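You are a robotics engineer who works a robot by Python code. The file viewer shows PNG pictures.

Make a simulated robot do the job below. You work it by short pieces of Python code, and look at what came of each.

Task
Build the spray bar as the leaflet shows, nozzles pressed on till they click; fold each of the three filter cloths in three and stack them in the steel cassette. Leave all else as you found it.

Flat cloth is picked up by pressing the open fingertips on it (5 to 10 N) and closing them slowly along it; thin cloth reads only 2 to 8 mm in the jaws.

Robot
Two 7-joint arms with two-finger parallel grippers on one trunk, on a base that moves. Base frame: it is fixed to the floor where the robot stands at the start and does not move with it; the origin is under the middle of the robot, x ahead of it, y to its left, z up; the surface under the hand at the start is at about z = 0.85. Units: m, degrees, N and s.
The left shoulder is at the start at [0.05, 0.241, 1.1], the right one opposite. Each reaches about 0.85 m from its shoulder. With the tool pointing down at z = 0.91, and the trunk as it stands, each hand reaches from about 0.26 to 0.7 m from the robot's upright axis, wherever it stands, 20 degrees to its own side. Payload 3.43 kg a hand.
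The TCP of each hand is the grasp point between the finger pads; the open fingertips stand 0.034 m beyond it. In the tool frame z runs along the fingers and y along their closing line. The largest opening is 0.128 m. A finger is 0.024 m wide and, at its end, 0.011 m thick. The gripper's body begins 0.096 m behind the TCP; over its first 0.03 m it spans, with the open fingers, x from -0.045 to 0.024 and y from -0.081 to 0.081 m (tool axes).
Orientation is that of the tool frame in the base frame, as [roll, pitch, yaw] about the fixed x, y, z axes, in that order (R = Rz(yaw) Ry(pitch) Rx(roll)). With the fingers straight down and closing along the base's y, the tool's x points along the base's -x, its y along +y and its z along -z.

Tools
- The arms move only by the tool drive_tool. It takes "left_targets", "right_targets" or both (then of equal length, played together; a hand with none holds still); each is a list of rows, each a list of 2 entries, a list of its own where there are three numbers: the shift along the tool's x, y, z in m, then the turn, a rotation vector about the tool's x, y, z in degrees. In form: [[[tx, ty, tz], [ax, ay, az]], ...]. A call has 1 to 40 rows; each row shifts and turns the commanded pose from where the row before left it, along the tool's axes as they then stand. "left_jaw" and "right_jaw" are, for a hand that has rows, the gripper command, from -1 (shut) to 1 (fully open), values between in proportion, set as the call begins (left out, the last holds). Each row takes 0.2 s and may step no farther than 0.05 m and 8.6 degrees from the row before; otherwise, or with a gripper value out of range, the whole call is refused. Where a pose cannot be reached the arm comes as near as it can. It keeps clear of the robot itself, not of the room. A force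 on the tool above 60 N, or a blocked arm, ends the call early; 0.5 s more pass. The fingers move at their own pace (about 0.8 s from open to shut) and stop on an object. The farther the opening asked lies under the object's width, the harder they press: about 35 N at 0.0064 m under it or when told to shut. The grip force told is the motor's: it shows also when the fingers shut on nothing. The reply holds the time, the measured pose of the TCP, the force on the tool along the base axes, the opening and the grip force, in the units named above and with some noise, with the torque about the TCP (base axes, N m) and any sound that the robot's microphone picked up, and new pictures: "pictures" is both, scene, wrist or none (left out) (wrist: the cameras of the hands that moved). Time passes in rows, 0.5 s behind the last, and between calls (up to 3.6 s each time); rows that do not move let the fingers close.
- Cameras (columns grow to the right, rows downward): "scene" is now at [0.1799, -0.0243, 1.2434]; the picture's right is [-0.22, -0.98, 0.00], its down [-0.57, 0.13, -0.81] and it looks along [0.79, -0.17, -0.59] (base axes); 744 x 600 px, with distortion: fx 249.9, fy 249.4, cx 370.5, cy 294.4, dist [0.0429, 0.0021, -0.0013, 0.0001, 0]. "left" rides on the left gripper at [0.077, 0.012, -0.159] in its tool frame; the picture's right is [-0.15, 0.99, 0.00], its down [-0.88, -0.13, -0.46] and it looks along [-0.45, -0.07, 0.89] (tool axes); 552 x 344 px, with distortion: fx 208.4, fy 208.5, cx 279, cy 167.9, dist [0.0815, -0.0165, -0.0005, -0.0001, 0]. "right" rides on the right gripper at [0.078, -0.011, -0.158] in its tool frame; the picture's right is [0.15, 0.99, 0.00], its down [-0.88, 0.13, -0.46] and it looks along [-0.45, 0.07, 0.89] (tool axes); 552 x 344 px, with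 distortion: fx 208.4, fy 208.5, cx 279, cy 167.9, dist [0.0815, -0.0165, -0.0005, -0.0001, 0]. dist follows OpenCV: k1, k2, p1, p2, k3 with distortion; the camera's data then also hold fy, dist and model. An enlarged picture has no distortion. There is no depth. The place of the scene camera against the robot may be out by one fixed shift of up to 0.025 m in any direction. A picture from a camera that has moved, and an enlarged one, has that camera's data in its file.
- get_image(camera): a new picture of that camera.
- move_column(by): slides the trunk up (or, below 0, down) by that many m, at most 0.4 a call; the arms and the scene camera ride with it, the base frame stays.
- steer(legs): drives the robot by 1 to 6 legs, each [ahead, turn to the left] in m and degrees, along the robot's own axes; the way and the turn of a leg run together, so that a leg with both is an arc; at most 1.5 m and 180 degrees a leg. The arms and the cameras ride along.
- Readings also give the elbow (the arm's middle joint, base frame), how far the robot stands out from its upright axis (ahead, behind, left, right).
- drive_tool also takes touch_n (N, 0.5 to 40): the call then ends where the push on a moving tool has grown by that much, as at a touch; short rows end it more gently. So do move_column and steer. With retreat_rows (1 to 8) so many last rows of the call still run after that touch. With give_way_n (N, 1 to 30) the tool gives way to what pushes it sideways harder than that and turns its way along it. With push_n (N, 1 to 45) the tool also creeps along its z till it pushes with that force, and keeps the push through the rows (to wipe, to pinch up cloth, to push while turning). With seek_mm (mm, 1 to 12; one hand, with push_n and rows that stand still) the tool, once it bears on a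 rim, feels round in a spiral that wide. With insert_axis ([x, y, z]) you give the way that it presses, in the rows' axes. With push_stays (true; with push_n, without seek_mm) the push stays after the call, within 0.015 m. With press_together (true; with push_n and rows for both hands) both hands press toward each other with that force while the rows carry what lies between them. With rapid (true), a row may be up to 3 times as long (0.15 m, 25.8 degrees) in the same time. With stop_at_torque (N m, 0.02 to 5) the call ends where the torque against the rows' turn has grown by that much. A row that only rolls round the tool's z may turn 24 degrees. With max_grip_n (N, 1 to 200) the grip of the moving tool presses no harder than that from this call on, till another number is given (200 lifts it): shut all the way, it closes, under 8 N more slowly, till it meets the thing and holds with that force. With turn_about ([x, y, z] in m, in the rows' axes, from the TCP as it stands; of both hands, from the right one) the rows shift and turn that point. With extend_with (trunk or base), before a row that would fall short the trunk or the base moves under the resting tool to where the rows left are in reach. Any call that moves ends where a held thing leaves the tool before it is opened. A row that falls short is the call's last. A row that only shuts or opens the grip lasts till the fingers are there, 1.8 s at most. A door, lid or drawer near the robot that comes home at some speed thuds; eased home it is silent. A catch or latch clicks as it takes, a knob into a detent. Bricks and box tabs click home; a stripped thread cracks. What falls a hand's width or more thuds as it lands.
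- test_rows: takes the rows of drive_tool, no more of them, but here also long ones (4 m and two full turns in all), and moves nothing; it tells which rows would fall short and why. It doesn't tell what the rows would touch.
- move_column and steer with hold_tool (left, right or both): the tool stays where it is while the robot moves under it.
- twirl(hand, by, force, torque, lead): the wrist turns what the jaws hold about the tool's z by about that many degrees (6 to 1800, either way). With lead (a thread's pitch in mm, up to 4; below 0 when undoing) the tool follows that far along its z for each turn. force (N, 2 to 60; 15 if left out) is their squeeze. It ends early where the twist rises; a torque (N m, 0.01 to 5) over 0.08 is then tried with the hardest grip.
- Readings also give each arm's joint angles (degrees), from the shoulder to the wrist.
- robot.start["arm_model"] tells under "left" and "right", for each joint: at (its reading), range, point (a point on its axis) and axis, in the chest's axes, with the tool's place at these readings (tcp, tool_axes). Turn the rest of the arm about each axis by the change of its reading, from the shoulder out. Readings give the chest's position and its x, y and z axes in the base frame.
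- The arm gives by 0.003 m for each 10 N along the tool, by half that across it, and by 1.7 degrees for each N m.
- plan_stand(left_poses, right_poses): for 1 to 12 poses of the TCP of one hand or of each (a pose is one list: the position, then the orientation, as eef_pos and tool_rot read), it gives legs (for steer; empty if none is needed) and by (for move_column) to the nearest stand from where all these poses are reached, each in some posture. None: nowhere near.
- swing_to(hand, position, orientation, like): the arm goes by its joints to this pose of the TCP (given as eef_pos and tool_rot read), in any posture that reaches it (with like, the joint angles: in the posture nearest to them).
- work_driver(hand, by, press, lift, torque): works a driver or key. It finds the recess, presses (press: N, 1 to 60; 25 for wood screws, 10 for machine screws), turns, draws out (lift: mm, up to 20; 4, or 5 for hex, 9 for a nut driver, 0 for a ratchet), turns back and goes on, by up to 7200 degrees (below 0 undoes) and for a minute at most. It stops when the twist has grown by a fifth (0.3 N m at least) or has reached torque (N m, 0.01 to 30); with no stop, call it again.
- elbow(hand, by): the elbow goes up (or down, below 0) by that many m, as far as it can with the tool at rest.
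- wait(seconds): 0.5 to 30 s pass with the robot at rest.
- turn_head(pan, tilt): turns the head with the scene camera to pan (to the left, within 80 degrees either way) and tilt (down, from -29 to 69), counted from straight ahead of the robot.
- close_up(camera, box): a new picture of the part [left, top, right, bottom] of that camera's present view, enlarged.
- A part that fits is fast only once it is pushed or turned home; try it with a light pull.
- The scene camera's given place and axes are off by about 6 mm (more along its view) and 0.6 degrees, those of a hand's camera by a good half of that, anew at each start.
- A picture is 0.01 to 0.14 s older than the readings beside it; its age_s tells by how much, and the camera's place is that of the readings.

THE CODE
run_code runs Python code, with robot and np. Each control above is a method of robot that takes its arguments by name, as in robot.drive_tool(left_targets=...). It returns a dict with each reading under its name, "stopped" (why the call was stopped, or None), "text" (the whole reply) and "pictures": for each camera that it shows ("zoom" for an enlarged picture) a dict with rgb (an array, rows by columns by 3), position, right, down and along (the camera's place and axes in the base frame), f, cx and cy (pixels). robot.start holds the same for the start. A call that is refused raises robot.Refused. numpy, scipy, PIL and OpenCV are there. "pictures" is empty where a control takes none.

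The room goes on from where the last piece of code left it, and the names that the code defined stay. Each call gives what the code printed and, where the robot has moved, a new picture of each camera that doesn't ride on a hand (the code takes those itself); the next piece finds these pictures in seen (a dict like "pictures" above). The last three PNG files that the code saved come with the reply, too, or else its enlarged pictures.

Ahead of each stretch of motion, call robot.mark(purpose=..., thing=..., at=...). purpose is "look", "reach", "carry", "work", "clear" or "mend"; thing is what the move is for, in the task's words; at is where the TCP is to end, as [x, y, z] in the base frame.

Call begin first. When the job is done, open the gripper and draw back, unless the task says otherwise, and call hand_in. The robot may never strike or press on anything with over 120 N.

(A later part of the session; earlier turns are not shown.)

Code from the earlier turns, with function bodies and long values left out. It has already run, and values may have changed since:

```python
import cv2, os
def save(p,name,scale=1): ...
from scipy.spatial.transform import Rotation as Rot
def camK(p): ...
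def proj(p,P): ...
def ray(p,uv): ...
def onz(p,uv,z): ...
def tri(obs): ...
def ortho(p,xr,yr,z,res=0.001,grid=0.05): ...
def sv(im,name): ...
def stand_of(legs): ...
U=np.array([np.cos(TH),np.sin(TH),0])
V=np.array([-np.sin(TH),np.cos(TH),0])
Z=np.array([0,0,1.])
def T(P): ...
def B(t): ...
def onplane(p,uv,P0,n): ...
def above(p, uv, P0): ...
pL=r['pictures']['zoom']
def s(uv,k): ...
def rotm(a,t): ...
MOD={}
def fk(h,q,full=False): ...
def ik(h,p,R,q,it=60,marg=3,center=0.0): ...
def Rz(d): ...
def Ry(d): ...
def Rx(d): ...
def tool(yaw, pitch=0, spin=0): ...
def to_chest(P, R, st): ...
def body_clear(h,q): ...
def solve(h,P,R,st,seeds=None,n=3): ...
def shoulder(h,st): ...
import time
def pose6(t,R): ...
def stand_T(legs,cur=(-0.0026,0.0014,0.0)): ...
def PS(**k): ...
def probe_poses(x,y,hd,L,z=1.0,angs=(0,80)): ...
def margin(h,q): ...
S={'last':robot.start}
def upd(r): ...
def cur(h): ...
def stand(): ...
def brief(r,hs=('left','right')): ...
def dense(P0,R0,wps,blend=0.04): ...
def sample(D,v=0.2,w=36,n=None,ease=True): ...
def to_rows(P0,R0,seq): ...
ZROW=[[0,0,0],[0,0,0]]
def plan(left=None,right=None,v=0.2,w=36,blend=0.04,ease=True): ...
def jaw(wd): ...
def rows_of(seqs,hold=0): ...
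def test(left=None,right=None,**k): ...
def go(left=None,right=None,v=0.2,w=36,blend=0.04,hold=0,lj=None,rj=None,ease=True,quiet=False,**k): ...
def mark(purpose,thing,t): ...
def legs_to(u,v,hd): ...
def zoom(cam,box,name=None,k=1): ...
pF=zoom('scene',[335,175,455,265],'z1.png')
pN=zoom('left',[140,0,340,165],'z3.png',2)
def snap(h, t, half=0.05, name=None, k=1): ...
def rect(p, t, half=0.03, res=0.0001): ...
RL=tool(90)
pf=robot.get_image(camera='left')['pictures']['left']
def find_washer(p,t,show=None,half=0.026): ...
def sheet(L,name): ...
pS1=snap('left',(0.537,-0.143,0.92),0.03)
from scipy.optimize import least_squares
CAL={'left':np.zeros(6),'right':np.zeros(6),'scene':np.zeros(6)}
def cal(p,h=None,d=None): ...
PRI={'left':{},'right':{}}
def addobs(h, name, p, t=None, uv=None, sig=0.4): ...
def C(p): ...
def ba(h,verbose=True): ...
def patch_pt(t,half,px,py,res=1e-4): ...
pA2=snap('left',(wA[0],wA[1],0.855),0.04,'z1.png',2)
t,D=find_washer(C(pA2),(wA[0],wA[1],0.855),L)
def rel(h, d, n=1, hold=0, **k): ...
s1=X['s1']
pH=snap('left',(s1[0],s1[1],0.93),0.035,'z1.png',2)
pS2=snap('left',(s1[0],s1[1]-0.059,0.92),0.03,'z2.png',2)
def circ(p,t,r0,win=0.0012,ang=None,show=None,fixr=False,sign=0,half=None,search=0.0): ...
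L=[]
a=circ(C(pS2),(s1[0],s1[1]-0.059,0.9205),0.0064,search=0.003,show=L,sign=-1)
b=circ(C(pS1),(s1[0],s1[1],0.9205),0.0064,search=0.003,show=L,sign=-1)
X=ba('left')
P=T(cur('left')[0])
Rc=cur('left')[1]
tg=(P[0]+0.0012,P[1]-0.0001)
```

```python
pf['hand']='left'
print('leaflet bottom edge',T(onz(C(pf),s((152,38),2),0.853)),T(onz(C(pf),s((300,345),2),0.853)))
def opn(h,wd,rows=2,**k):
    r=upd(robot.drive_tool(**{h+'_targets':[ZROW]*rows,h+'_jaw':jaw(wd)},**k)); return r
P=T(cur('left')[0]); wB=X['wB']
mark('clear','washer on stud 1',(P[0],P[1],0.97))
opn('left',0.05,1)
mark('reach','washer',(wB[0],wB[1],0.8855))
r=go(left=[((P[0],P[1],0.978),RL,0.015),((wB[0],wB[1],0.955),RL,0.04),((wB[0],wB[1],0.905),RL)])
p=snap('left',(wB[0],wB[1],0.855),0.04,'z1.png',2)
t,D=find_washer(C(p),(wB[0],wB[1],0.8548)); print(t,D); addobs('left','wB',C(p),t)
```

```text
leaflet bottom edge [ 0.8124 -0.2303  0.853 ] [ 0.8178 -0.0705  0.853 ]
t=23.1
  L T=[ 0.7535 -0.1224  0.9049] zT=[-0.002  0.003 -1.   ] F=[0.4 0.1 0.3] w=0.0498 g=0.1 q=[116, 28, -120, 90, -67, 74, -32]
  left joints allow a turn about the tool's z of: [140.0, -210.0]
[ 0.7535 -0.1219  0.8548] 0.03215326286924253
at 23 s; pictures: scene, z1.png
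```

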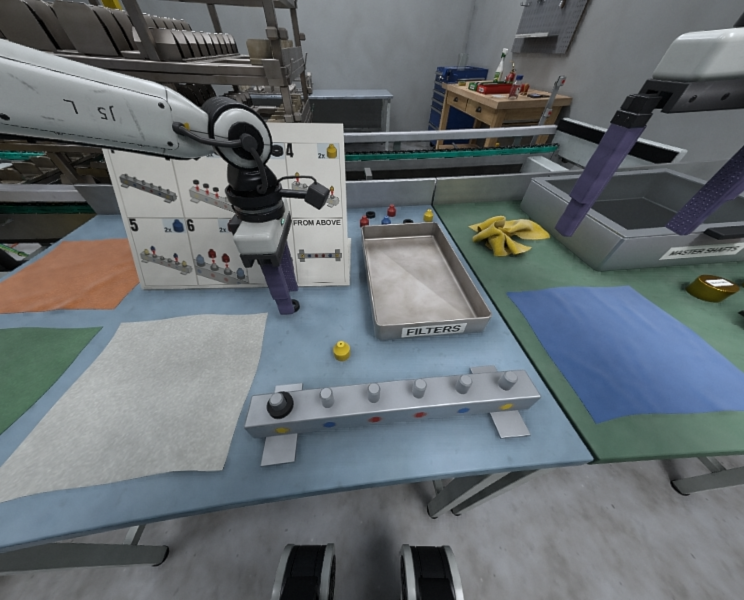

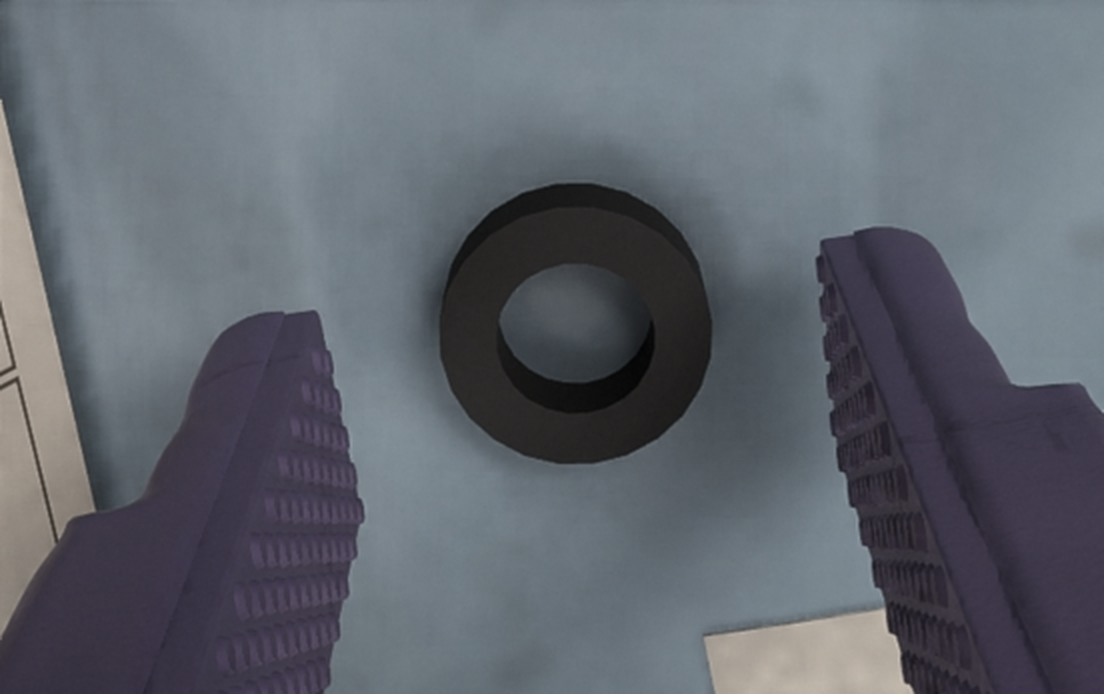

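```python
ZT=0.8503; ZBAR=0.8964; ZST=0.9203
def shut(h,**k):
    r=upd(robot.drive_tool(**{h+'_targets':[ZROW],h+'_jaw':-1},**k)); brief(r,[h]); return r
r=go(left=[((t[0],t[1],0.8853),RL)],v=0.08)
r=shut('left')
def held_offset(h,centre): P,R=cur(h); return R.T@(B(centre)-P)
off=held_offset('left',(t[0],t[1],ZT)); off[1]=0; print(off)
s2=X['s2']
mark('carry','washer onto stud 2',(s2[0],s2[1],0.931))
P=T(cur('left')[0])
r=go(left=[((P[0]-0.01,P[1],0.975),RL,0.05),((s2[0],s2[1],0.975),RL,0.012),((s2[0],s2[1],0.965),RL)])
pH=snap('left',(s2[0],s2[1],0.93),0.035,'z1.png',2)
pS3=snap('left',(s2[0],s2[1]-0.058,0.92),0.03)
L=[]; P,R=cur('left'); wc=T(P+R@off)+[0,0,0.009]
a=circ(C(pH),wc,0.00875,search=0.002,show=L); b=circ(C(pH),(s2[0],s2[1],ZST-0.0018),0.008,search=0.002,ang=[(125,235)],fixr=True,show=L)
c=circ(C(pS3),(s2[0],s2[1]-0.058,ZST),0.0062,search=0.003,show=L,sign=-1); addobs('left','s3',C(pS3),c[0])
print(wc,a,b,c); sheet(L,'z2.png')
```

```text
t=24.2
  L T=[ 0.7539 -0.1226  0.8853] zT=[ 0.     0.002 -1.   ] F=[0.3 1.1 1.9] w=0.0498 g=0.0 q=[114, 28, -122, 90, -68, 72, -31]
  left joints allow a turn about the tool's z of: [140.0, -210.0]
t=25.2
  L T=[ 0.7535 -0.1225  0.8852] zT=[-0.002 -0.007 -1.   ] F=[0.4 0.7 1.4] w=0.0282 g=35.3 q=[114, 28, -121, 91, -68, 72, -32]
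  left joints allow a turn about the tool's z of: [140.0, -210.0]
[-0.0008  0.      0.0349]
t=27.6
  L T=[ 0.5403 -0.2057  0.964 ] zT=[ 0.007  0.004 -1.   ] F=[ 1.6 -0.2  1.4] w=0.0282 g=35.1 q=[134, 20, -110, 123, -56, 68, 5]
  left joints allow a turn about the tool's z of: [190.0, -210.0]
[ 0.5405 -0.2049  0.9381] (array([ 0.54  , -0.2051,  0.9381]), np.float64(0.00876), 0.89) (array([ 0.5411, -0.2044,  0.9185]), 0.008, 1.0) (array([ 0.5418, -0.2624,  0.9203]), np.float64(0.00619), 1.0)
at 28 s; pictures: scene, z1.png, z2.png
```

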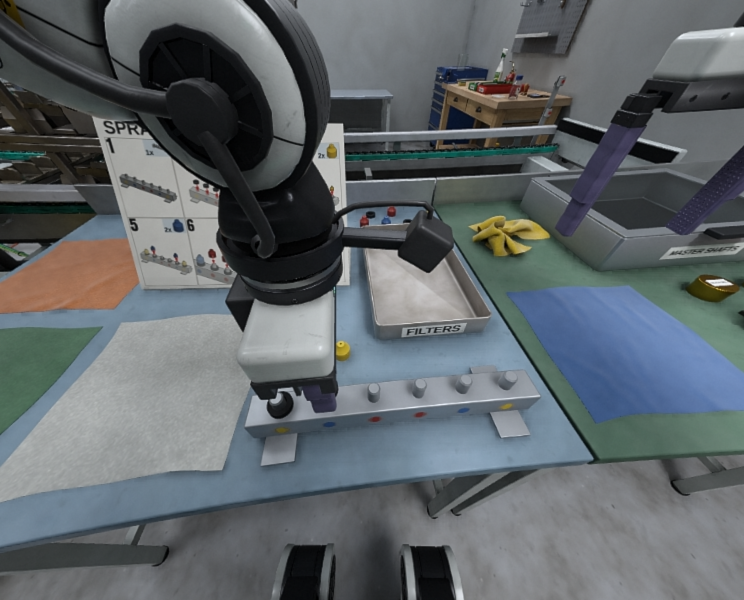

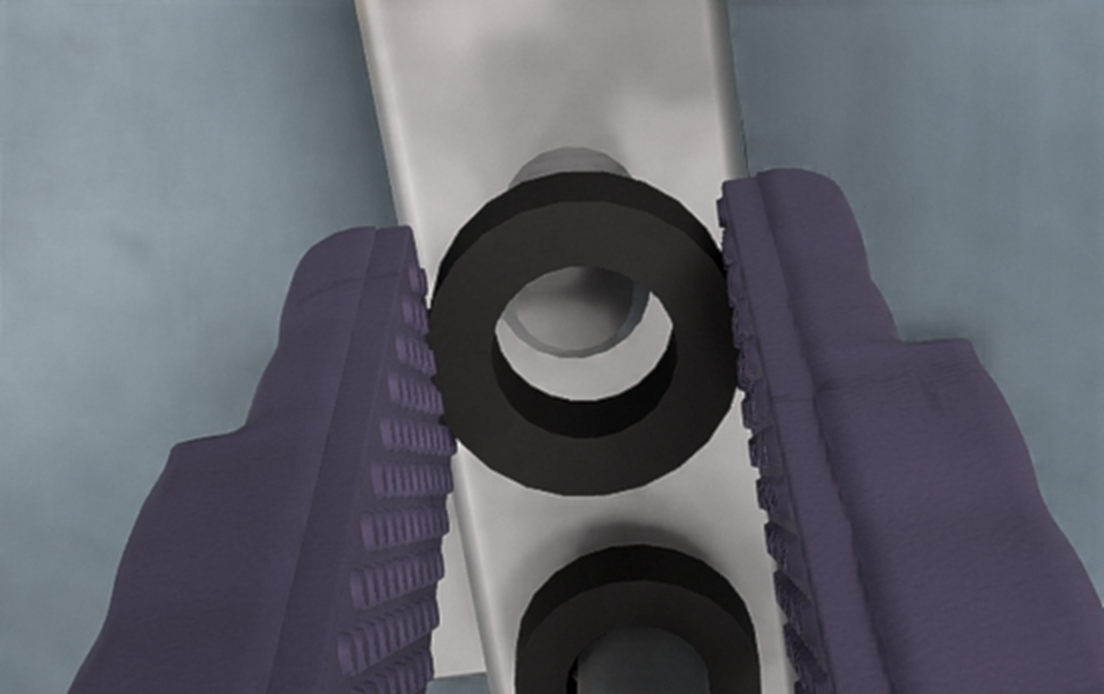

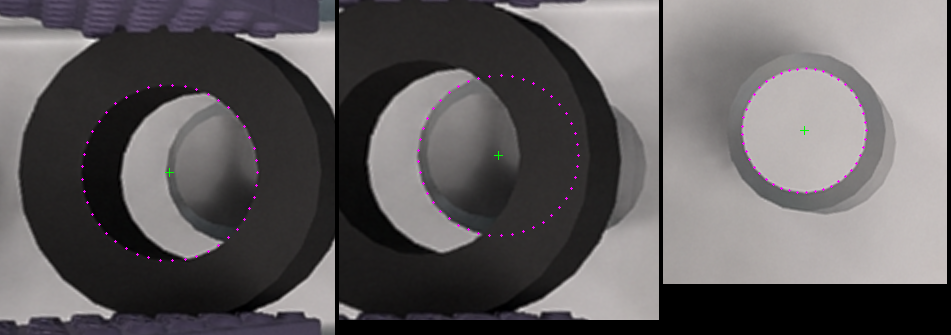

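```python
P=T(cur('left')[0]); Rc=cur('left')[1]; d=(b[0]-a[0])*0.7
r=go(left=[((P[0]+d[0],P[1]+d[1],0.959),Rc,0.002),((P[0]+d[0],P[1]+d[1],0.925),Rc)],v=0.025,ease=False,touch_n=6)
p=snap('left',(s2[0],s2[1],0.905),0.035,'z1.png',1.5)
X=ba('left')
st=stand(); print(st, shoulder('right',st))
q0=S['last']['right_joint angles']
for pit in (20,30):
  for v in (-0.146,-0.262,-0.32,-0.378,-0.436):
    o=[]
    for yw in (30,0,-30,-60,-90,-120):
        q=solve('right',B((0.542,v,0.935)),tool(yw,pit),st,seeds=[q0],n=1)
        if q is not None: o.append((yw,int(q[3])))
    print(pit,v,o)
```

```text
t=29.9
  STOPPED: stopped in row 8 (left hand): the force on the tool changed by as much as was asked; the commanded pose now lies on the row's line, as far along as the tool got
  L T=[ 0.5413 -0.2052  0.931 ] zT=[ 0.007  0.004 -1.   ] F=[-1.  -1.1  1.9] w=0.0282 g=35.0 q=[130, 19, -113, 125, -61, 64, 8]
  left joints allow a turn about the tool's z of: [190.0, -220.0]
  stopped in row 8 (left hand): the force on the tool changed by as much as was asked; the commanded pose now lies on the row's line, as far along as the tool got
cal [-3.29  1.32  5.8  -0.   -0.24  0.09  1.06 -0.23 -0.32] sd [0.51 0.6  0.78 0.13 0.13 0.09] cost 26.2 n 21
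  s1 [ 0.5403 -0.1467  0.9205] [0.9 0.5 1.8]
  s2 [ 0.5407 -0.2045  0.9201] [0.4 0.4 1.3]
  s3 [ 0.5417 -0.2624  0.9204] [0.4 0.4 1.1]
  s4 [ 0.5424 -0.3201  0.9205] [0.6 1.5 2. ]
  wA [ 0.6456 -0.1048  0.8548] [0.3 0.4 0.7]
  wB [ 0.7536 -0.122   0.8548] [0.3 0.4 0.6]
  y1 [ 0.6381 -0.2197  0.8804] [0.5 0.8 3.4]
(0.24133400874247896, -0.22496387759879383, -5.800000000000001, 1.1008) [ 0.2667 -0.4699  1.1008]
20 -0.146 [(-120, 75)]
20 -0.262 [(-60, 113), (-90, 105), (-120, 99)]
20 -0.32 [(-60, 122), (-90, 114), (-120, 108)]
20 -0.378 [(-60, 130), (-90, 122), (-120, 115)]
20 -0.436 [(-60, 136), (-90, 128), (-120, 120)]
30 -0.146 []
30 -0.262 [(-60, 110), (-90, 98), (-120, 90)]
30 -0.32 [(-60, 121), (-90, 109), (-120, 100)]
30 -0.378 [(-60, 130), (-90, 118), (-120, 108)]
30 -0.436 [(-60, 137), (-90, 125), (-120, 114)]
at 30 s; pictures: scene, z1.png
```

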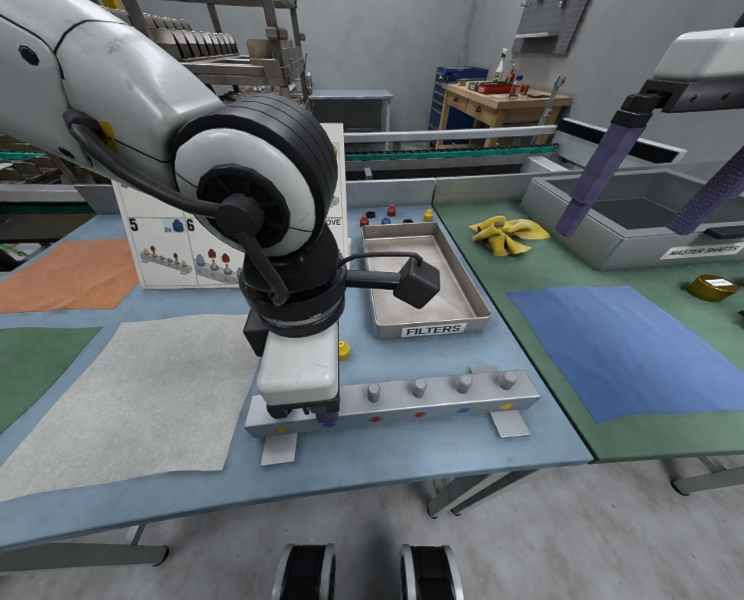

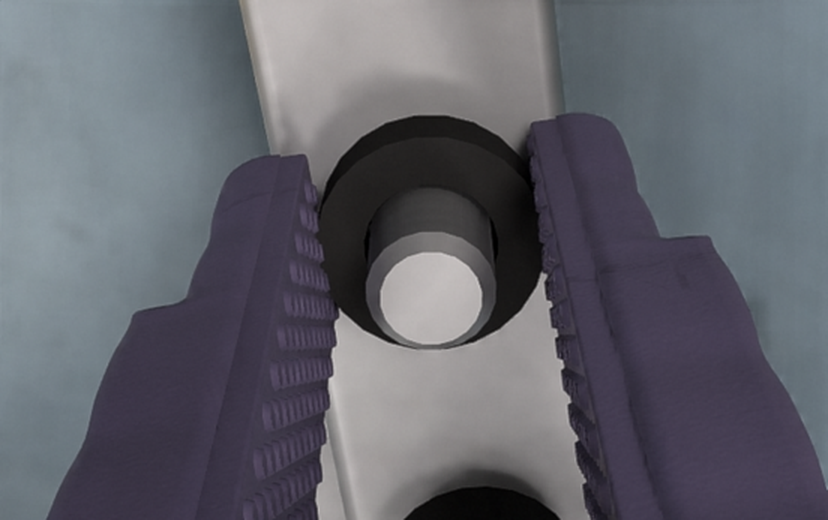

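```python
P=T(cur('left')[0])
mark('clear','washer on stud 2',(0.56,0.10,1.04))
opn('left',0.05,1)
Lw=[((P[0],P[1],0.99),RL,0.02),((0.56,0.10,1.04),RL)]
Rw=[((0.82,-0.45,1.03),tool(0,20))]
test(left=Lw,right=Rw)
mark('reach','washer behind the cassette',(0.82,-0.45,1.03))
r=go(left=Lw,right=Rw,rj=0.05)
pr=robot.get_image(camera='right')['pictures']['right']; pr['hand']='right'; pr['tcp']=cur('right'); save(pr,'z1.png',2)
pRF=snap('right',(1.08,-0.30,0.86),0.12,'z2.png',2)
```

```text
every row is in reach
t=33.3
  L T=[0.5608 0.1005 1.0399] zT=[-0.004 -0.002 -1.   ] F=[-0.7 -1.3  0.1] w=0.0501 g=0.1 q=[146, 82, -111, 125, -62, 114, -37]
  R T=[ 0.8194 -0.4496  1.0297] zT=[ 0.342 -0.005 -0.94 ] F=[ 1.3 -1.1  0.6] w=0.0501 g=0.0 q=[124, 28, -116, 79, -72, 73, -140]
  left joints allow a turn about the tool's z of: [130.0, -210.0]
  right joints allow a turn about the tool's z of: [320.0, -30.0]
at 33 s; pictures: scene, z1.png, z2.png
```

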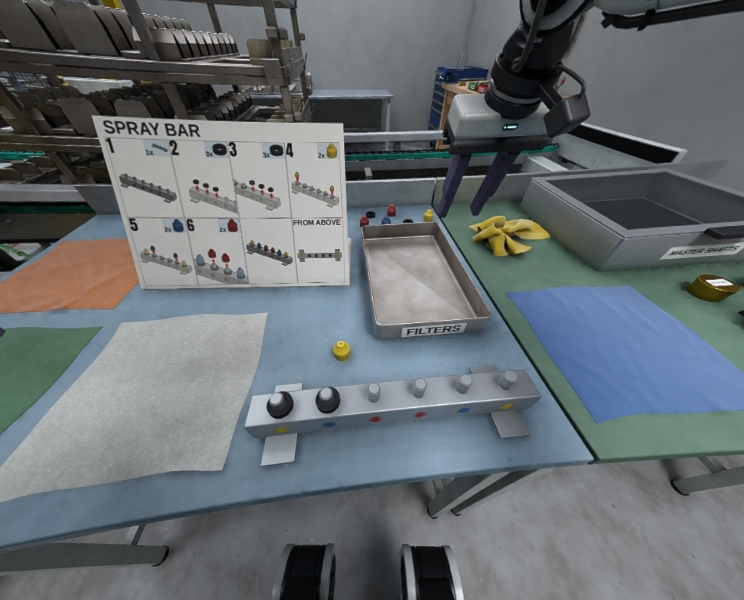

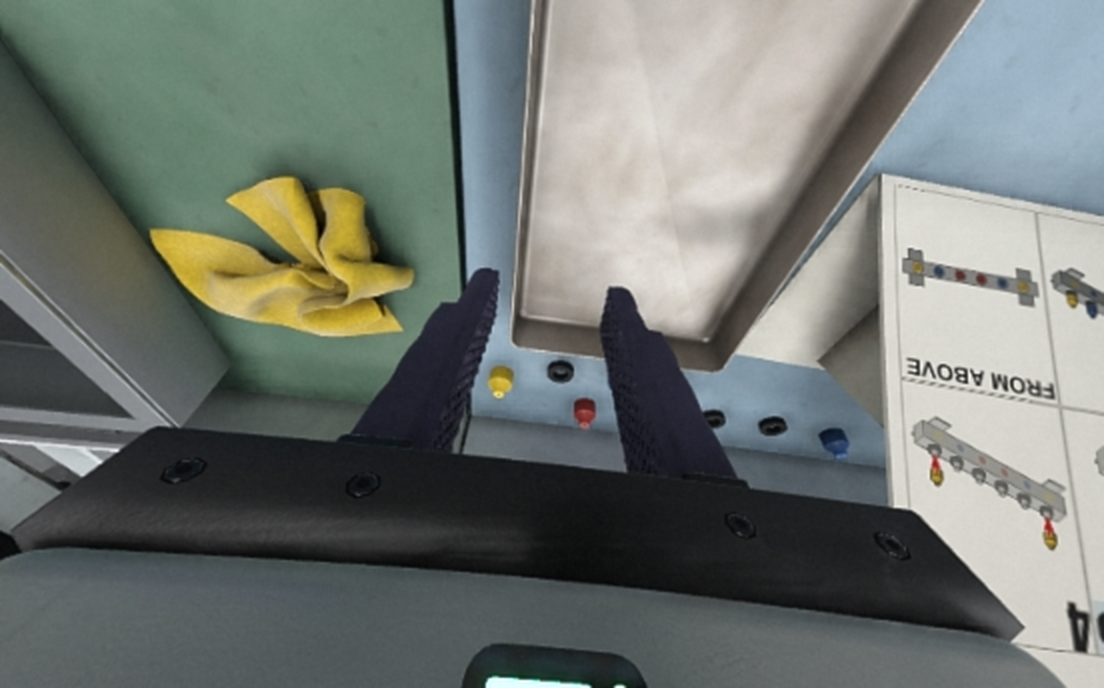

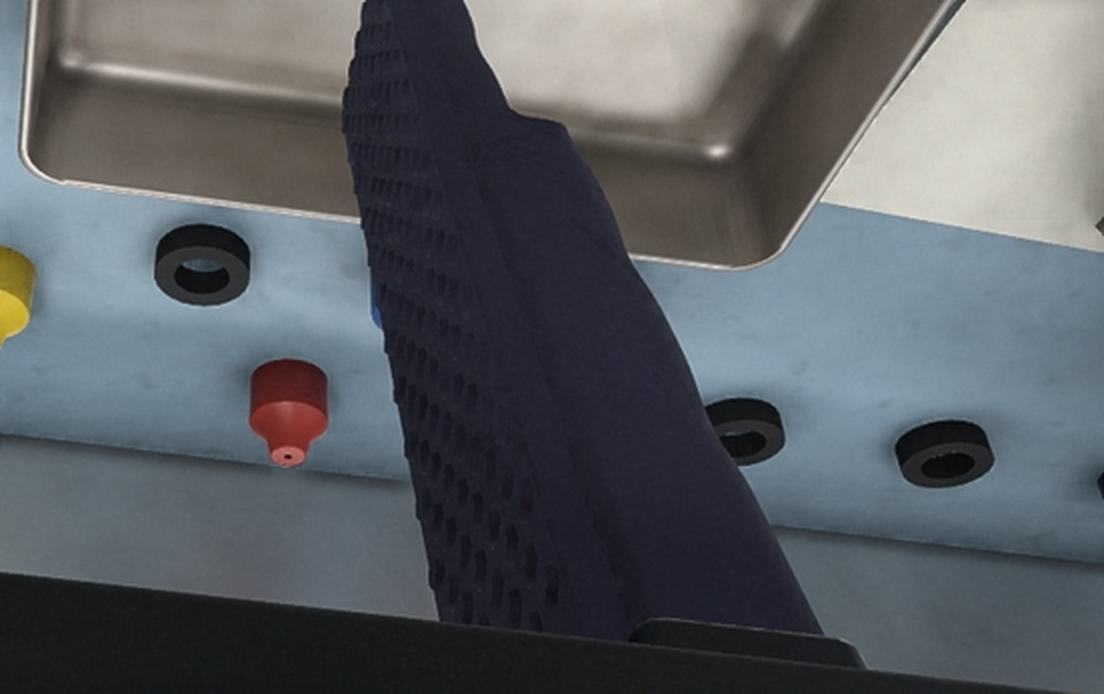

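```python
pRG=zoom('right',[335,75,500,255],'z1.png',2); pRG['hand']='right'; pRG['tcp']=cur('right')
pRT=zoom('right',[220,115,340,215],'z2.png',2); pRT['hand']='right'; pRT['tcp']=cur('right')
pLf=zoom('scene',[85,105,365,300],'z3.png',1.6)
for n,uv,z in [('w2',(560,371),.855),('w3',(713,419),.855),('w4',(772,425),.855),('blue2',(839,453),.881),('red1',(584,425),.881),('yel',(499,395),.881),('leafBR',(880,175),.853),('footR',(735,356),.853),('strut',(819,362),.853),('wall',(800,453),.85),('cassBL',(722,369),.897),('cassBR',(514,345),.897)]:
    print(n,T(onz(pr,s(uv,2),z)))
```

```text
w2 [ 1.0658 -0.4232  0.855 ]
w3 [ 1.1207 -0.2215  0.855 ]
w4 [ 1.1164 -0.149   0.855 ]
blue2 [ 1.1178 -0.0757  0.881 ]
red1 [ 1.131 -0.383  0.881]
yel [ 1.0902 -0.488   0.881 ]
leafBR [ 0.8066 -0.2369  0.853 ]
footR [ 1.0044 -0.2458  0.853 ]
strut [ 0.9965 -0.1617  0.853 ]
wall [ 1.1797 -0.0765  0.85  ]
cassBL [ 0.9782 -0.2807  0.897 ]
cassBR [ 0.9837 -0.4755  0.897 ]
at 33 s; pictures: z1.png, z2.png, z3.png
```

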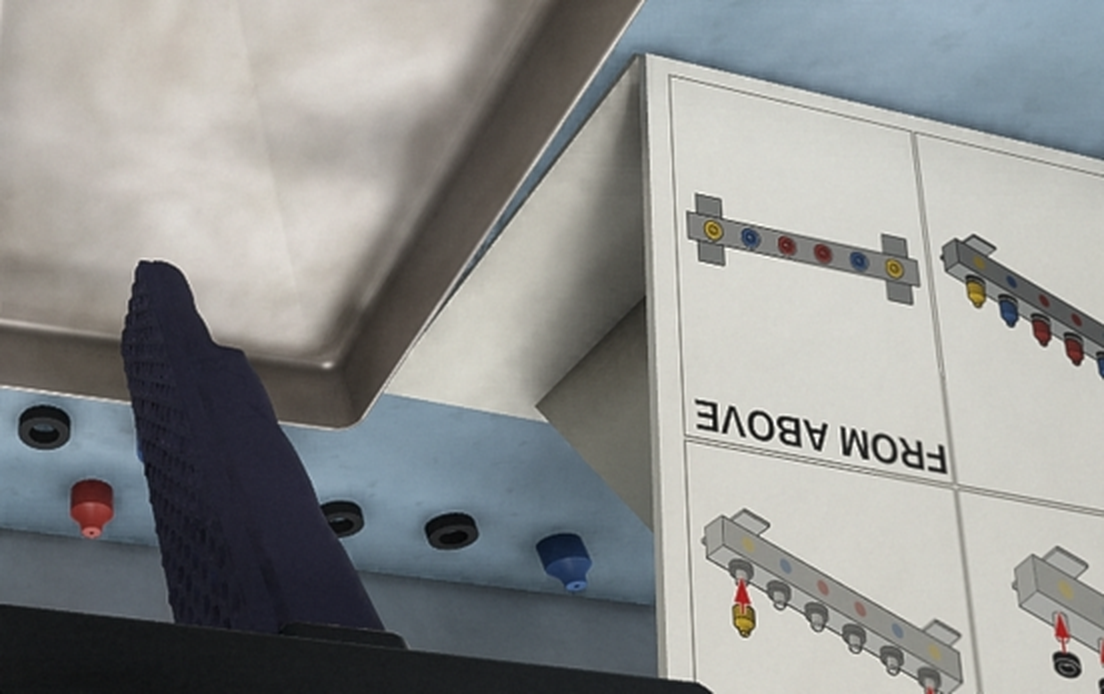

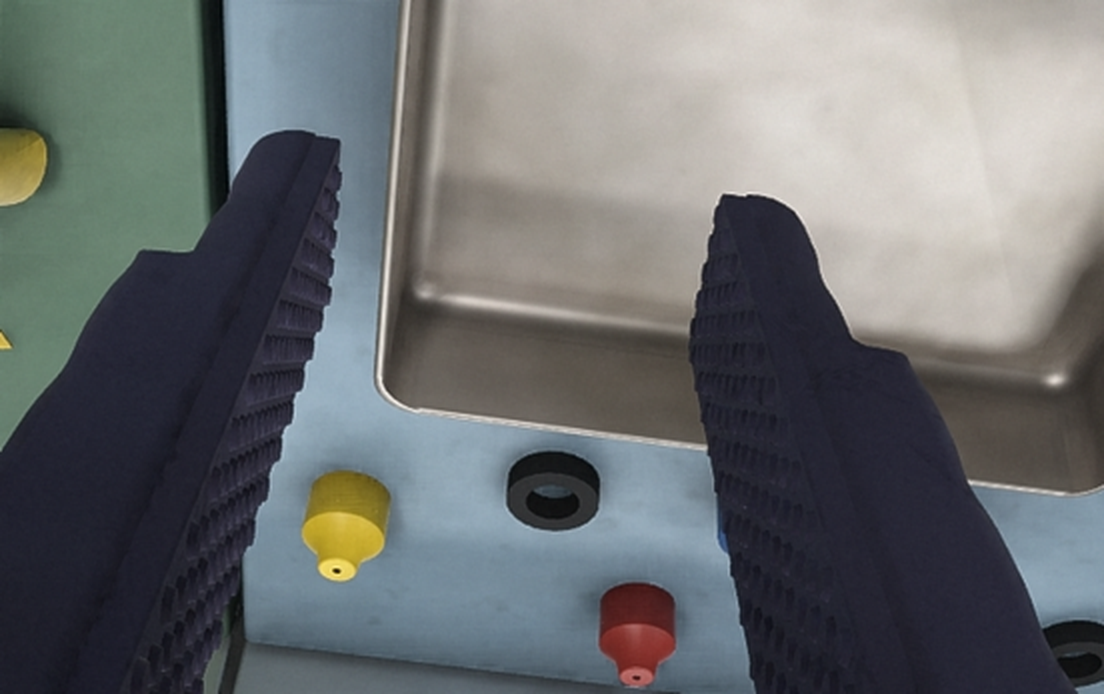

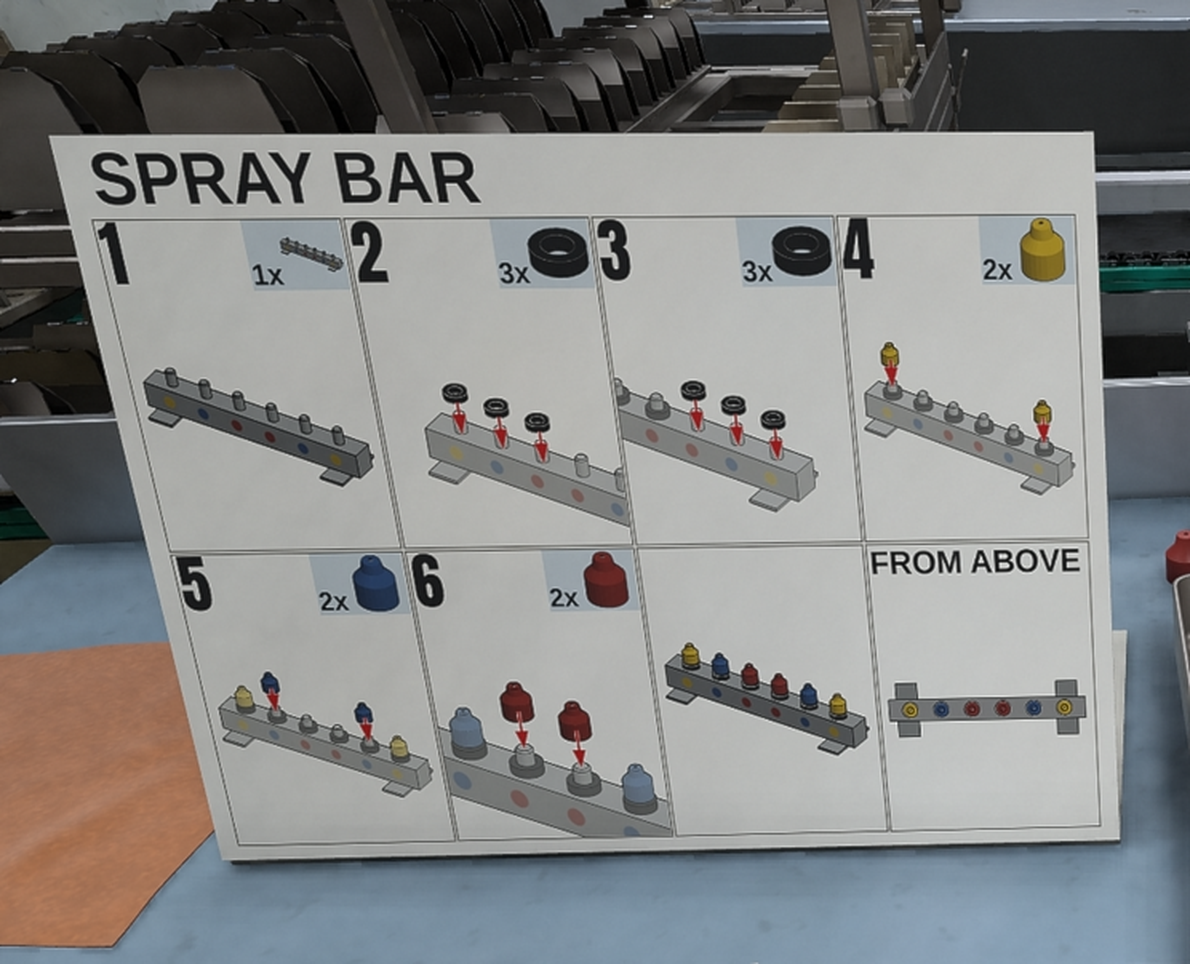

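```python
pBar=zoom('scene',[235,290,555,470]); save(pBar,'z1.png',1.6)
pl=robot.get_image(camera='left')['pictures']['left']; pl['hand']='left'; save(pl,'z2.png',2)
STUD={i+1:np.array([0.5402+0.0007*i,-0.1467-0.05785*i,ZST]) for i in range(6)}
L=[]; SO=[]
for i in range(1,7):
    a=circ(pBar,STUD[i]+[0.008,0,0],0.0062,search=0.007,show=L,half=0.018,sign=-1); print(i,a); SO.append((STUD[i],proj(pBar,B(a[0]))[0],pBar))
sheet(L,'z3.png')
```

```text
1 (array([ 0.5534, -0.1413,  0.9203]), np.float64(0.00639), 0.99)
2 (array([ 0.5533, -0.2013,  0.9203]), np.float64(0.00641), 0.88)
3 (array([ 0.5531, -0.2613,  0.9203]), np.float64(0.00637), 1.0)
4 (array([ 0.553 , -0.3211,  0.9203]), np.float64(0.00635), 0.99)
5 (array([ 0.5529, -0.3807,  0.9203]), np.float64(0.00632), 0.94)
6 (array([ 0.5528, -0.4403,  0.9203]), np.float64(0.00634), 0.82)
at 33 s; pictures: z1.png, z2.png
```

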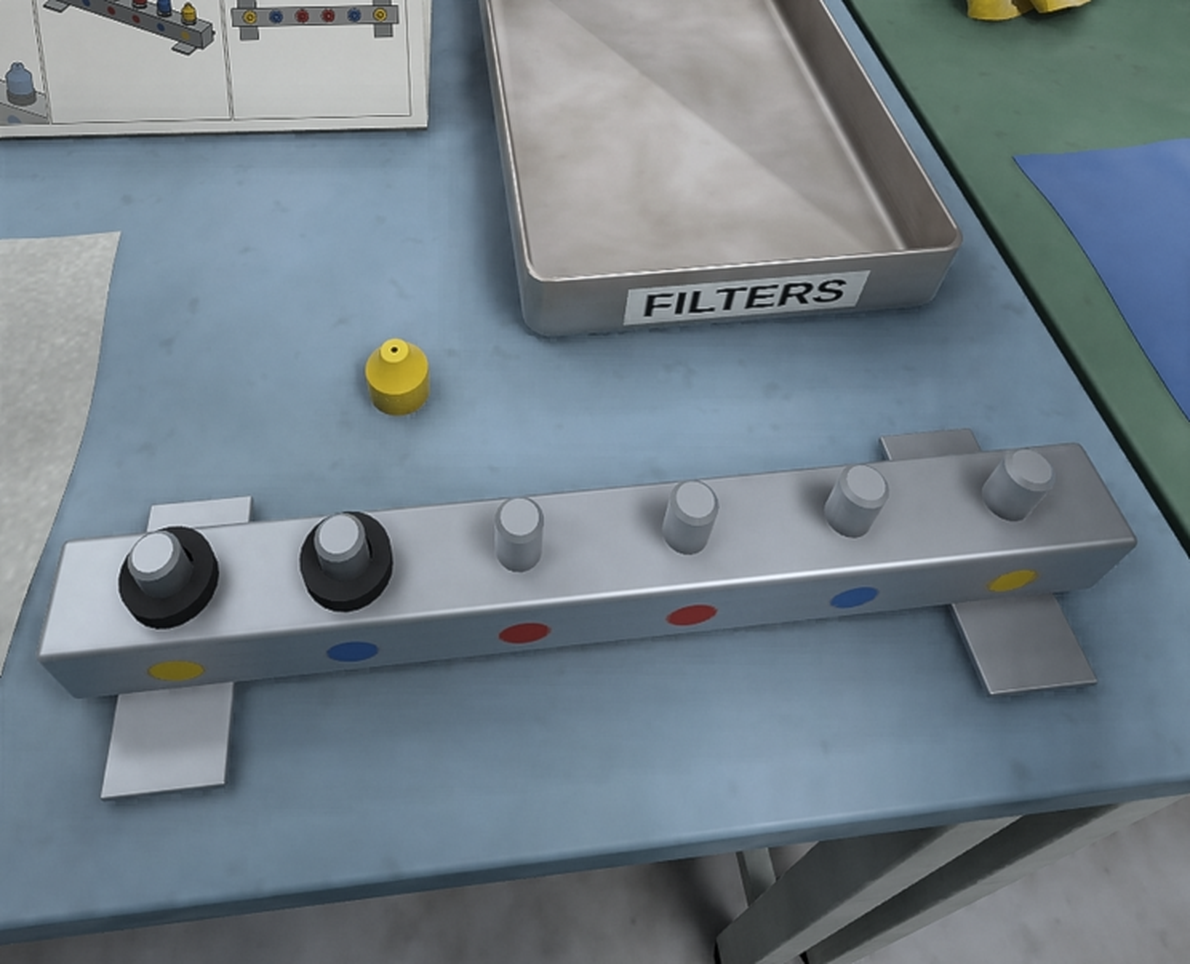

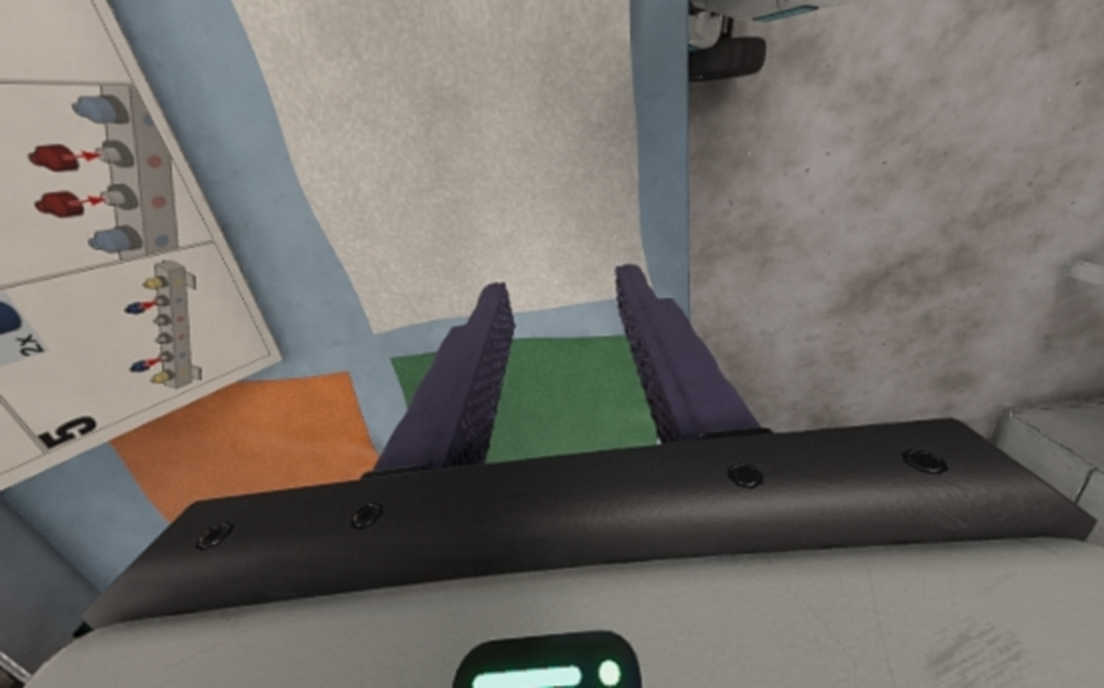

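```python
pSc=robot.get_image(camera='scene')['pictures']['scene']
pCl=zoom('scene',[0,230,290,510])
save(pCl,'z1.png',1.5)
k=lambda p,uv,z:T(onz(C(p),s(uv,2),z))
K={'leafBL':k(pl,(283,362),.854),'leafBR':k(pf,(152,38),.854),'whFL':k(pl,(374,333),.851),'grFR':k(pl,(390,358),.851),'orNR':k(pl,(350,372),.851),'whFR':k(pf,(412,317),.851),'whNR':k(pf,(821,262),.851)}
for n,v in K.items(): print(n,v)
print('edge',k(pl,(688,20),.85),k(pl,(690,300),.85),k(pf,(925,20),.85),k(pf,(845,420),.85))
print('wheel',k(pl,(735,78),.17),k(pl,(766,55),.12),k(pl,(735,38),.2),'hip',k(pl,(790,18),.6),k(pl,(790,18),.7),k(pl,(790,18),.8))
for z in (0.4,0.6,0.7,0.8): print(z,'teal',k(pf,(1042,150),z),k(pf,(1090,187),z),'knee',k(pf,(890,190),z))
```

```text
leafBL [0.8277 0.1846 0.854 ]
leafBR [ 0.8117 -0.23    0.854 ]
whFL [0.7403 0.1698 0.851 ]
grFR [0.735  0.1969 0.851 ]
orNR [0.7759 0.2057 0.851 ]
whFR [ 0.7427 -0.0788  0.851 ]
whNR [ 0.4898 -0.0773  0.851 ]
edge [ 0.4594 -0.0149  0.85  ] [0.457  0.1814 0.85  ] [ 0.4619 -0.1871  0.85  ] [0.4571 0.0469 0.85  ]
wheel [0.1798 0.0125 0.17  ] [ 0.1013 -0.0174  0.12  ] [ 0.195  -0.0511  0.2   ] hip [ 0.2809 -0.0271  0.6   ] [ 0.3267 -0.0181  0.7   ] [ 0.3725 -0.0091  0.8   ]
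0.4 teal [-0.0536 -0.0178  0.4   ] [-0.1394  0.048   0.4   ] knee [0.1412 0.0036 0.4   ]
0.6 teal [ 0.1438 -0.0634  0.6   ] [ 0.0826 -0.0165  0.6   ] knee [ 0.2827 -0.0481  0.6   ]
0.7 teal [ 0.2424 -0.0862  0.7   ] [ 0.1935 -0.0487  0.7   ] knee [ 0.3534 -0.074   0.7   ]
0.8 teal [ 0.3411 -0.109   0.8   ] [ 0.3045 -0.0809  0.8   ] knee [ 0.4242 -0.0999  0.8   ]
at 33 s; pictures: z1.png
```

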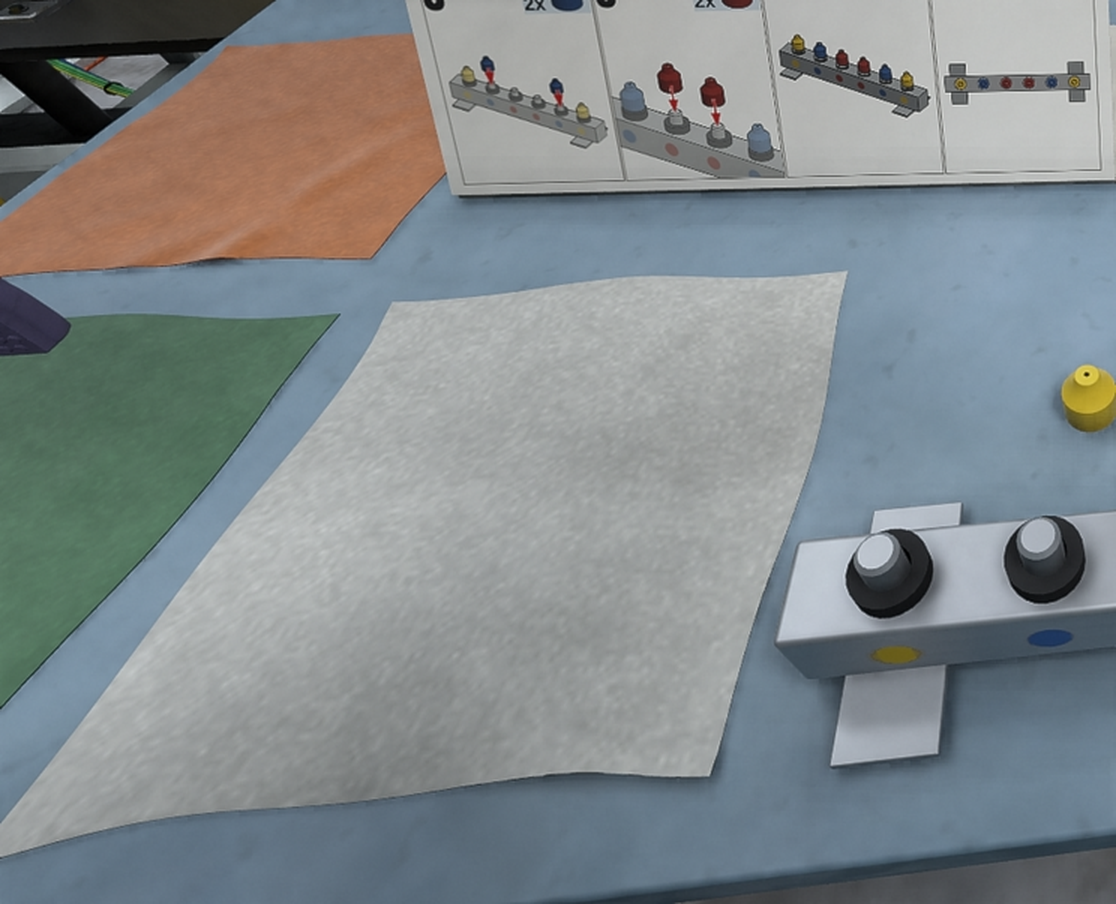

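```python
SP=[(x[0],x[1],x[2],0.7) for x in SO[:4]]
SP+=[(K[n],np.array(s(uv,1.5)),pCl,1.5) for n,uv in dict(leafBL=(452,194),whFL=(392,302),grFR=(340,314),orNR=(373,258),whFR=(847,271),whNR=(711,776)).items()]
SP+=[(K['leafBR'],np.array(s((1119,838),1.6)),pLf,1.5),(np.array([0.6381,-0.2197,0.8815]),np.array(s((394,349),1.6)),pBar,1.0)]
def fit_scene(SP):
    def res(d):
        o=[d[:3]/12,d[3:]/0.6]
        for t,uv,p,sg in SP:
            c,v=ray(cal(p,d=d),uv); q=B(t)-c; o.append((q-v*(q@v))*1e3/sg)
        return np.concatenate(o)
    so=least_squares(res,CAL['scene']); CAL['scene']=so.x; print(so.x.round(2),2*so.cost,np.linalg.norm(so.fun[6:].reshape(-1,3),axis=1).round(1))
fit_scene(SP)
for x in SO: print(T(onz(C(x[2]),x[1],ZST)))
b1=B(K['leafBL']); b2=B(K['leafBR']); e=(b1-b2)/np.linalg.norm(b1-b2)
print('TL',T(onplane(C(pLf),s((49,135),1.6),b1,e)),'TR',T(onplane(C(pLf),s((1093,131),1.6),b2,e)))
print('TR tri',[ (T(X_),e_) for X_,e_ in [tri([(C(pLf),s((1093,131),1.6)),(C(pL),(708,47))])]])
for n,uv,z in [('red1',(352,208),.8815),('red2',(180,275),.8815),('blue',(317,276),.8815),('yel',(584,237),.8815),('w1',(219,254),.8593),('w2',(453,303),.8593),('wall',(400,210),.85),('foot',(98,409),.853)]:
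    print(n,T(onz(C(pF),uv,z)))
w0=onz(C(pF),(400,210),.85); print('wall top',T(onplane(C(pF),(400,52),w0,U)))
```

```text
[ 2.99 15.89  1.05 -0.77  0.43  0.83] 31.97847293978769 [0.4 0.2 0.3 0.6 0.1 1.8 0.8 0.9 1.  1.6 4.  0.8]
[ 0.54   -0.1465  0.9203]
[ 0.5409 -0.2044  0.9203]
[ 0.5418 -0.2623  0.9203]
[ 0.5428 -0.3202  0.9203]
[ 0.5437 -0.3781  0.9203]
[ 0.5447 -0.4361  0.9203]
TL [0.9792 0.1787 1.1142] TR [ 1.1349 -0.2424  1.083 ]
TR tri [(array([ 0.9633, -0.2429,  1.1141]), [0.00016840027531272978, 0.00016840027531302073])]
red1 [ 1.1221 -0.3736  0.8815]
red2 [ 1.0601 -0.2858  0.8815]
blue [ 1.0543 -0.3475  0.8815]
yel [ 1.0831 -0.478   0.8815]
w1 [ 1.1243 -0.3092  0.8593]
w2 [ 1.0662 -0.4146  0.8593]
wall [ 1.1859 -0.4108  0.85  ]
foot [ 0.9964 -0.2454  0.853 ]
wall top [ 1.1859 -0.4038  0.931 ]
at 33 s; pictures: none, as the robot has not moved
```

```python
LB1=np.array(K['leafBR']); LB2=np.array(K['leafBL']); LB1[1]-=0.008; LT1=np.array([0.963,-0.243,1.114])
def d_rect(P,O,a,b):
    la,lb=np.linalg.norm(a),np.linalg.norm(b); a=a/la; b=b/lb; b=b-a*(a@b); b/=np.linalg.norm(b); Q=P-O
    x=np.clip(Q@a,0,la); y=np.clip(Q@b,0,lb); return np.linalg.norm(Q-x[:,None]*a-y[:,None]*b,axis=1)
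def d_box(P,lo,hi): return np.linalg.norm(np.maximum(np.maximum(np.array(lo)-P,P-np.array(hi)),0),axis=1)
TM=np.array([U,V,Z])
def spheres(h,q,st,wd=0.05):
    p,R,P,A=fk(h,q,True); Rh=Rz(st[2]); c=np.array([st[0],st[1],st[3]]); pts=[];rad=[];nm=[]
    for f in np.linspace(0.3,1,5): pts.append(P[1]+(P[3]-P[1])*f); rad.append(0.058); nm.append('upper')
    for f in np.linspace(0,1,21): pts.append(P[4]+(P[5]-P[4])*f); rad.append(0.05-0.018*f); nm.append('fore')
    pts.append(P[5]); rad.append(0.045); nm.append('wrist')
    for z in (-0.215,-0.195,-0.175): pts.append(p+R@[0,0,z]); rad.append(0.043); nm.append('neck')
    for y in np.linspace(-0.08,0.08,9):
        for z in (-0.14,-0.118): pts.append(p+R@[-0.008,y,z]); rad.append(0.035 if z<-0.13 else 0.03); nm.append('body')
    pts.append(p+R@[0.088,-0.011 if h=='right' else 0.011,-0.172]); rad.append(0.032); nm.append('cam')
    for sy in (-1,1):
        for z in np.linspace(-0.09,0.0,7): pts.append(p+R@[0,sy*(wd/2+0.009),z]); rad.append(0.014); nm.append('finger')
    return np.array(pts)@Rh.T+c,np.array(rad),nm
def clear(h,q,st,wd=0.05):
    P,rad,nm=spheres(h,q,st,wd)
    D={'leaflet':d_rect(P,LB1,LB2-LB1,LT1-LB1)-0.003,'wall':d_box(P,(1.18,-1.6,0.8),(1.19,0.5,0.932)),'cass':d_box(P,(0.662,-0.478,0.8),(0.982,-0.278,0.897))+np.array([n=='finger' for n in nm])*0.0,
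       'strut':d_box(P,(0.93,-0.165,0.8),(1.0,0.12,0.93)),'bin':d_box(P,(0.78,-1.2,0.8),(1.15,-0.75,0.97))}
    best=min(((d-rad).min(),k,nm[int((d-rad).argmin())]) for k,d in D.items()); return round(float(best[0]),3),best[1],best[2]
def ik3(h,p,R,q,q3,it=40,marg=2):
    m=MOD[h]; q=np.array(q,float); q[2]=q3; lo=m['rng'][:,0]+marg; hi=m['rng'][:,1]-marg; idx=[0,1,3,4,5,6]
    for k in range(it):
        pc,Rc,P,A=fk(h,q,True); e=np.r_[p-pc,0.25*Rot.from_matrix(R@Rc.T).as_rotvec()]
        if np.linalg.norm(e)<3e-4: return q,0
        J=np.vstack([np.cross(A,pc-P).T,0.25*A.T])[:,idx]
        dq=np.degrees(J.T@np.linalg.solve(J@J.T+2e-4*np.eye(6),e)); dq*=min(1,25/max(1e-9,np.abs(dq).max()))
        q[idx]+=dq; q=np.clip(q,lo,hi)
    return q,np.linalg.norm(e)
def grasp_tcp(part,R,ztip=0.0012,h=None):
    # TCP such that the lowest fingertip corner is ztip over the bench and the part's axis crosses the pads near the tip
    Rt=TM@R; z=Rt[:,2]; x=Rt[:,0]; tip_z=ZT+ztip+0.012*abs(x[2])
    tip=np.array([part[0],part[1],tip_z]); 
    return tip-0.034*z
FAR={'w2':(1.066,-0.417),'w1':(1.124,-0.311),'w3':(1.119,-0.219),'w4':(1.115,-0.147),'blue2':(1.113,-0.077),'yel':(1.083,-0.48),'blue1':(1.054,-0.349),'red1':(1.122,-0.375),'red2':(1.060,-0.287)}
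def options(part,st,yaws,tilts,q3s=(-145,-130,-110,-90),spin=180):
    out=[]
    for t in tilts:
        for yw in yaws:
            R=tool(yw,t,spin); p,Rr=to_chest(B(grasp_tcp(FAR[part],R)),R,st)
            q=np.array([130,70,-130,45,-60,90,0.])
            for q3 in q3s:
                q2,e=ik3('right',p,Rr,q,q3)
                if e<1e-3: out.append((clear('right',q2,st),t,yw,q2.round().astype(int).tolist())); q=q2
    return sorted(out,key=lambda o:-o[0][0])
t0=time.time()
for st in [(0.245,-0.225,80,1.1),(0.275,-0.12,82,1.1),(0.245,-0.12,82,1.2),(0.275,-0.12,82,1.16)]:
    for part in ('w4','blue2'):
        print(st,part,shoulder('right',st).round(3),options(part,st,(0,30),(5,10,15,20))[:2])
print(time.time()-t0)
```

```text
(0.245, -0.225, 80, 1.1) w4 [ 0.491 -0.218  1.1  ] [((-0.037, 'leaflet', 'fore'), 5, 30, [132, 83, -145, 22, -75, 85, -14]), ((-0.038, 'leaflet', 'fore'), 5, 0, [134, 83, -145, 25, -79, 85, 19])]
(0.245, -0.225, 80, 1.1) blue2 [ 0.491 -0.218  1.1  ] [((-0.034, 'leaflet', 'fore'), 10, 0, [133, 81, -145, 36, -82, 79, 32]), ((-0.038, 'leaflet', 'fore'), 10, 0, [124, 83, -130, 36, -88, 81, 33])]
(0.275, -0.12, 82, 1.1) w4 [ 0.521 -0.104  1.1  ] [((-0.04, 'leaflet', 'fore'), 20, 0, [109, 124, -90, 76, -115, 86, 32]), ((-0.043, 'leaflet', 'fore'), 15, 0, [117, 120, -90, 69, -119, 93, 26])]
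(0.275, -0.12, 82, 1.1) blue2 [ 0.521 -0.104  1.1  ] [((-0.041, 'leaflet', 'fore'), 20, 30, [100, 120, -90, 74, -99, 77, 5]), ((-0.042, 'leaflet', 'fore'), 15, 0, [99, 113, -90, 70, -105, 85, 38])]
(0.245, -0.12, 82, 1.2) w4 [ 0.491 -0.104  1.2  ] [((-0.021, 'leaflet', 'fore'), 5, 0, [141, 99, -145, 19, -88, 77, 6]), ((-0.026, 'leaflet', 'fore'), 5, 30, [164, 100, -145, 12, -107, 80, -30])]
(0.245, -0.12, 82, 1.2) blue2 [ 0.491 -0.104  1.2  ] [((0.001, 'leaflet', 'fore'), 10, 30, [46, 98, -90, 40, -48, 59, -15]), ((0.0, 'leaflet', 'fore'), 15, 30, [40, 104, -90, 51, -42, 48, -15])]
(0.275, -0.12, 82, 1.16) w4 [ 0.521 -0.104  1.16 ] [((0.009, 'leaflet', 'fore'), 10, 0, [40, 114, -90, 59, -49, 54, 18]), ((0.008, 'leaflet', 'fore'), 5, 0, [44, 108, -90, 48, -49, 64, 14])]
(0.275, -0.12, 82, 1.16) blue2 [ 0.521 -0.104  1.16 ] [((-0.005, 'leaflet', 'fore'), 15, 30, [56, 114, -90, 66, -63, 53, -1]), ((-0.006, 'leaflet', 'fore'), 10, 30, [63, 109, -90, 58, -68, 64, -2])]
7.960501670837402
at 33 s; pictures: none, as the robot has not moved
```

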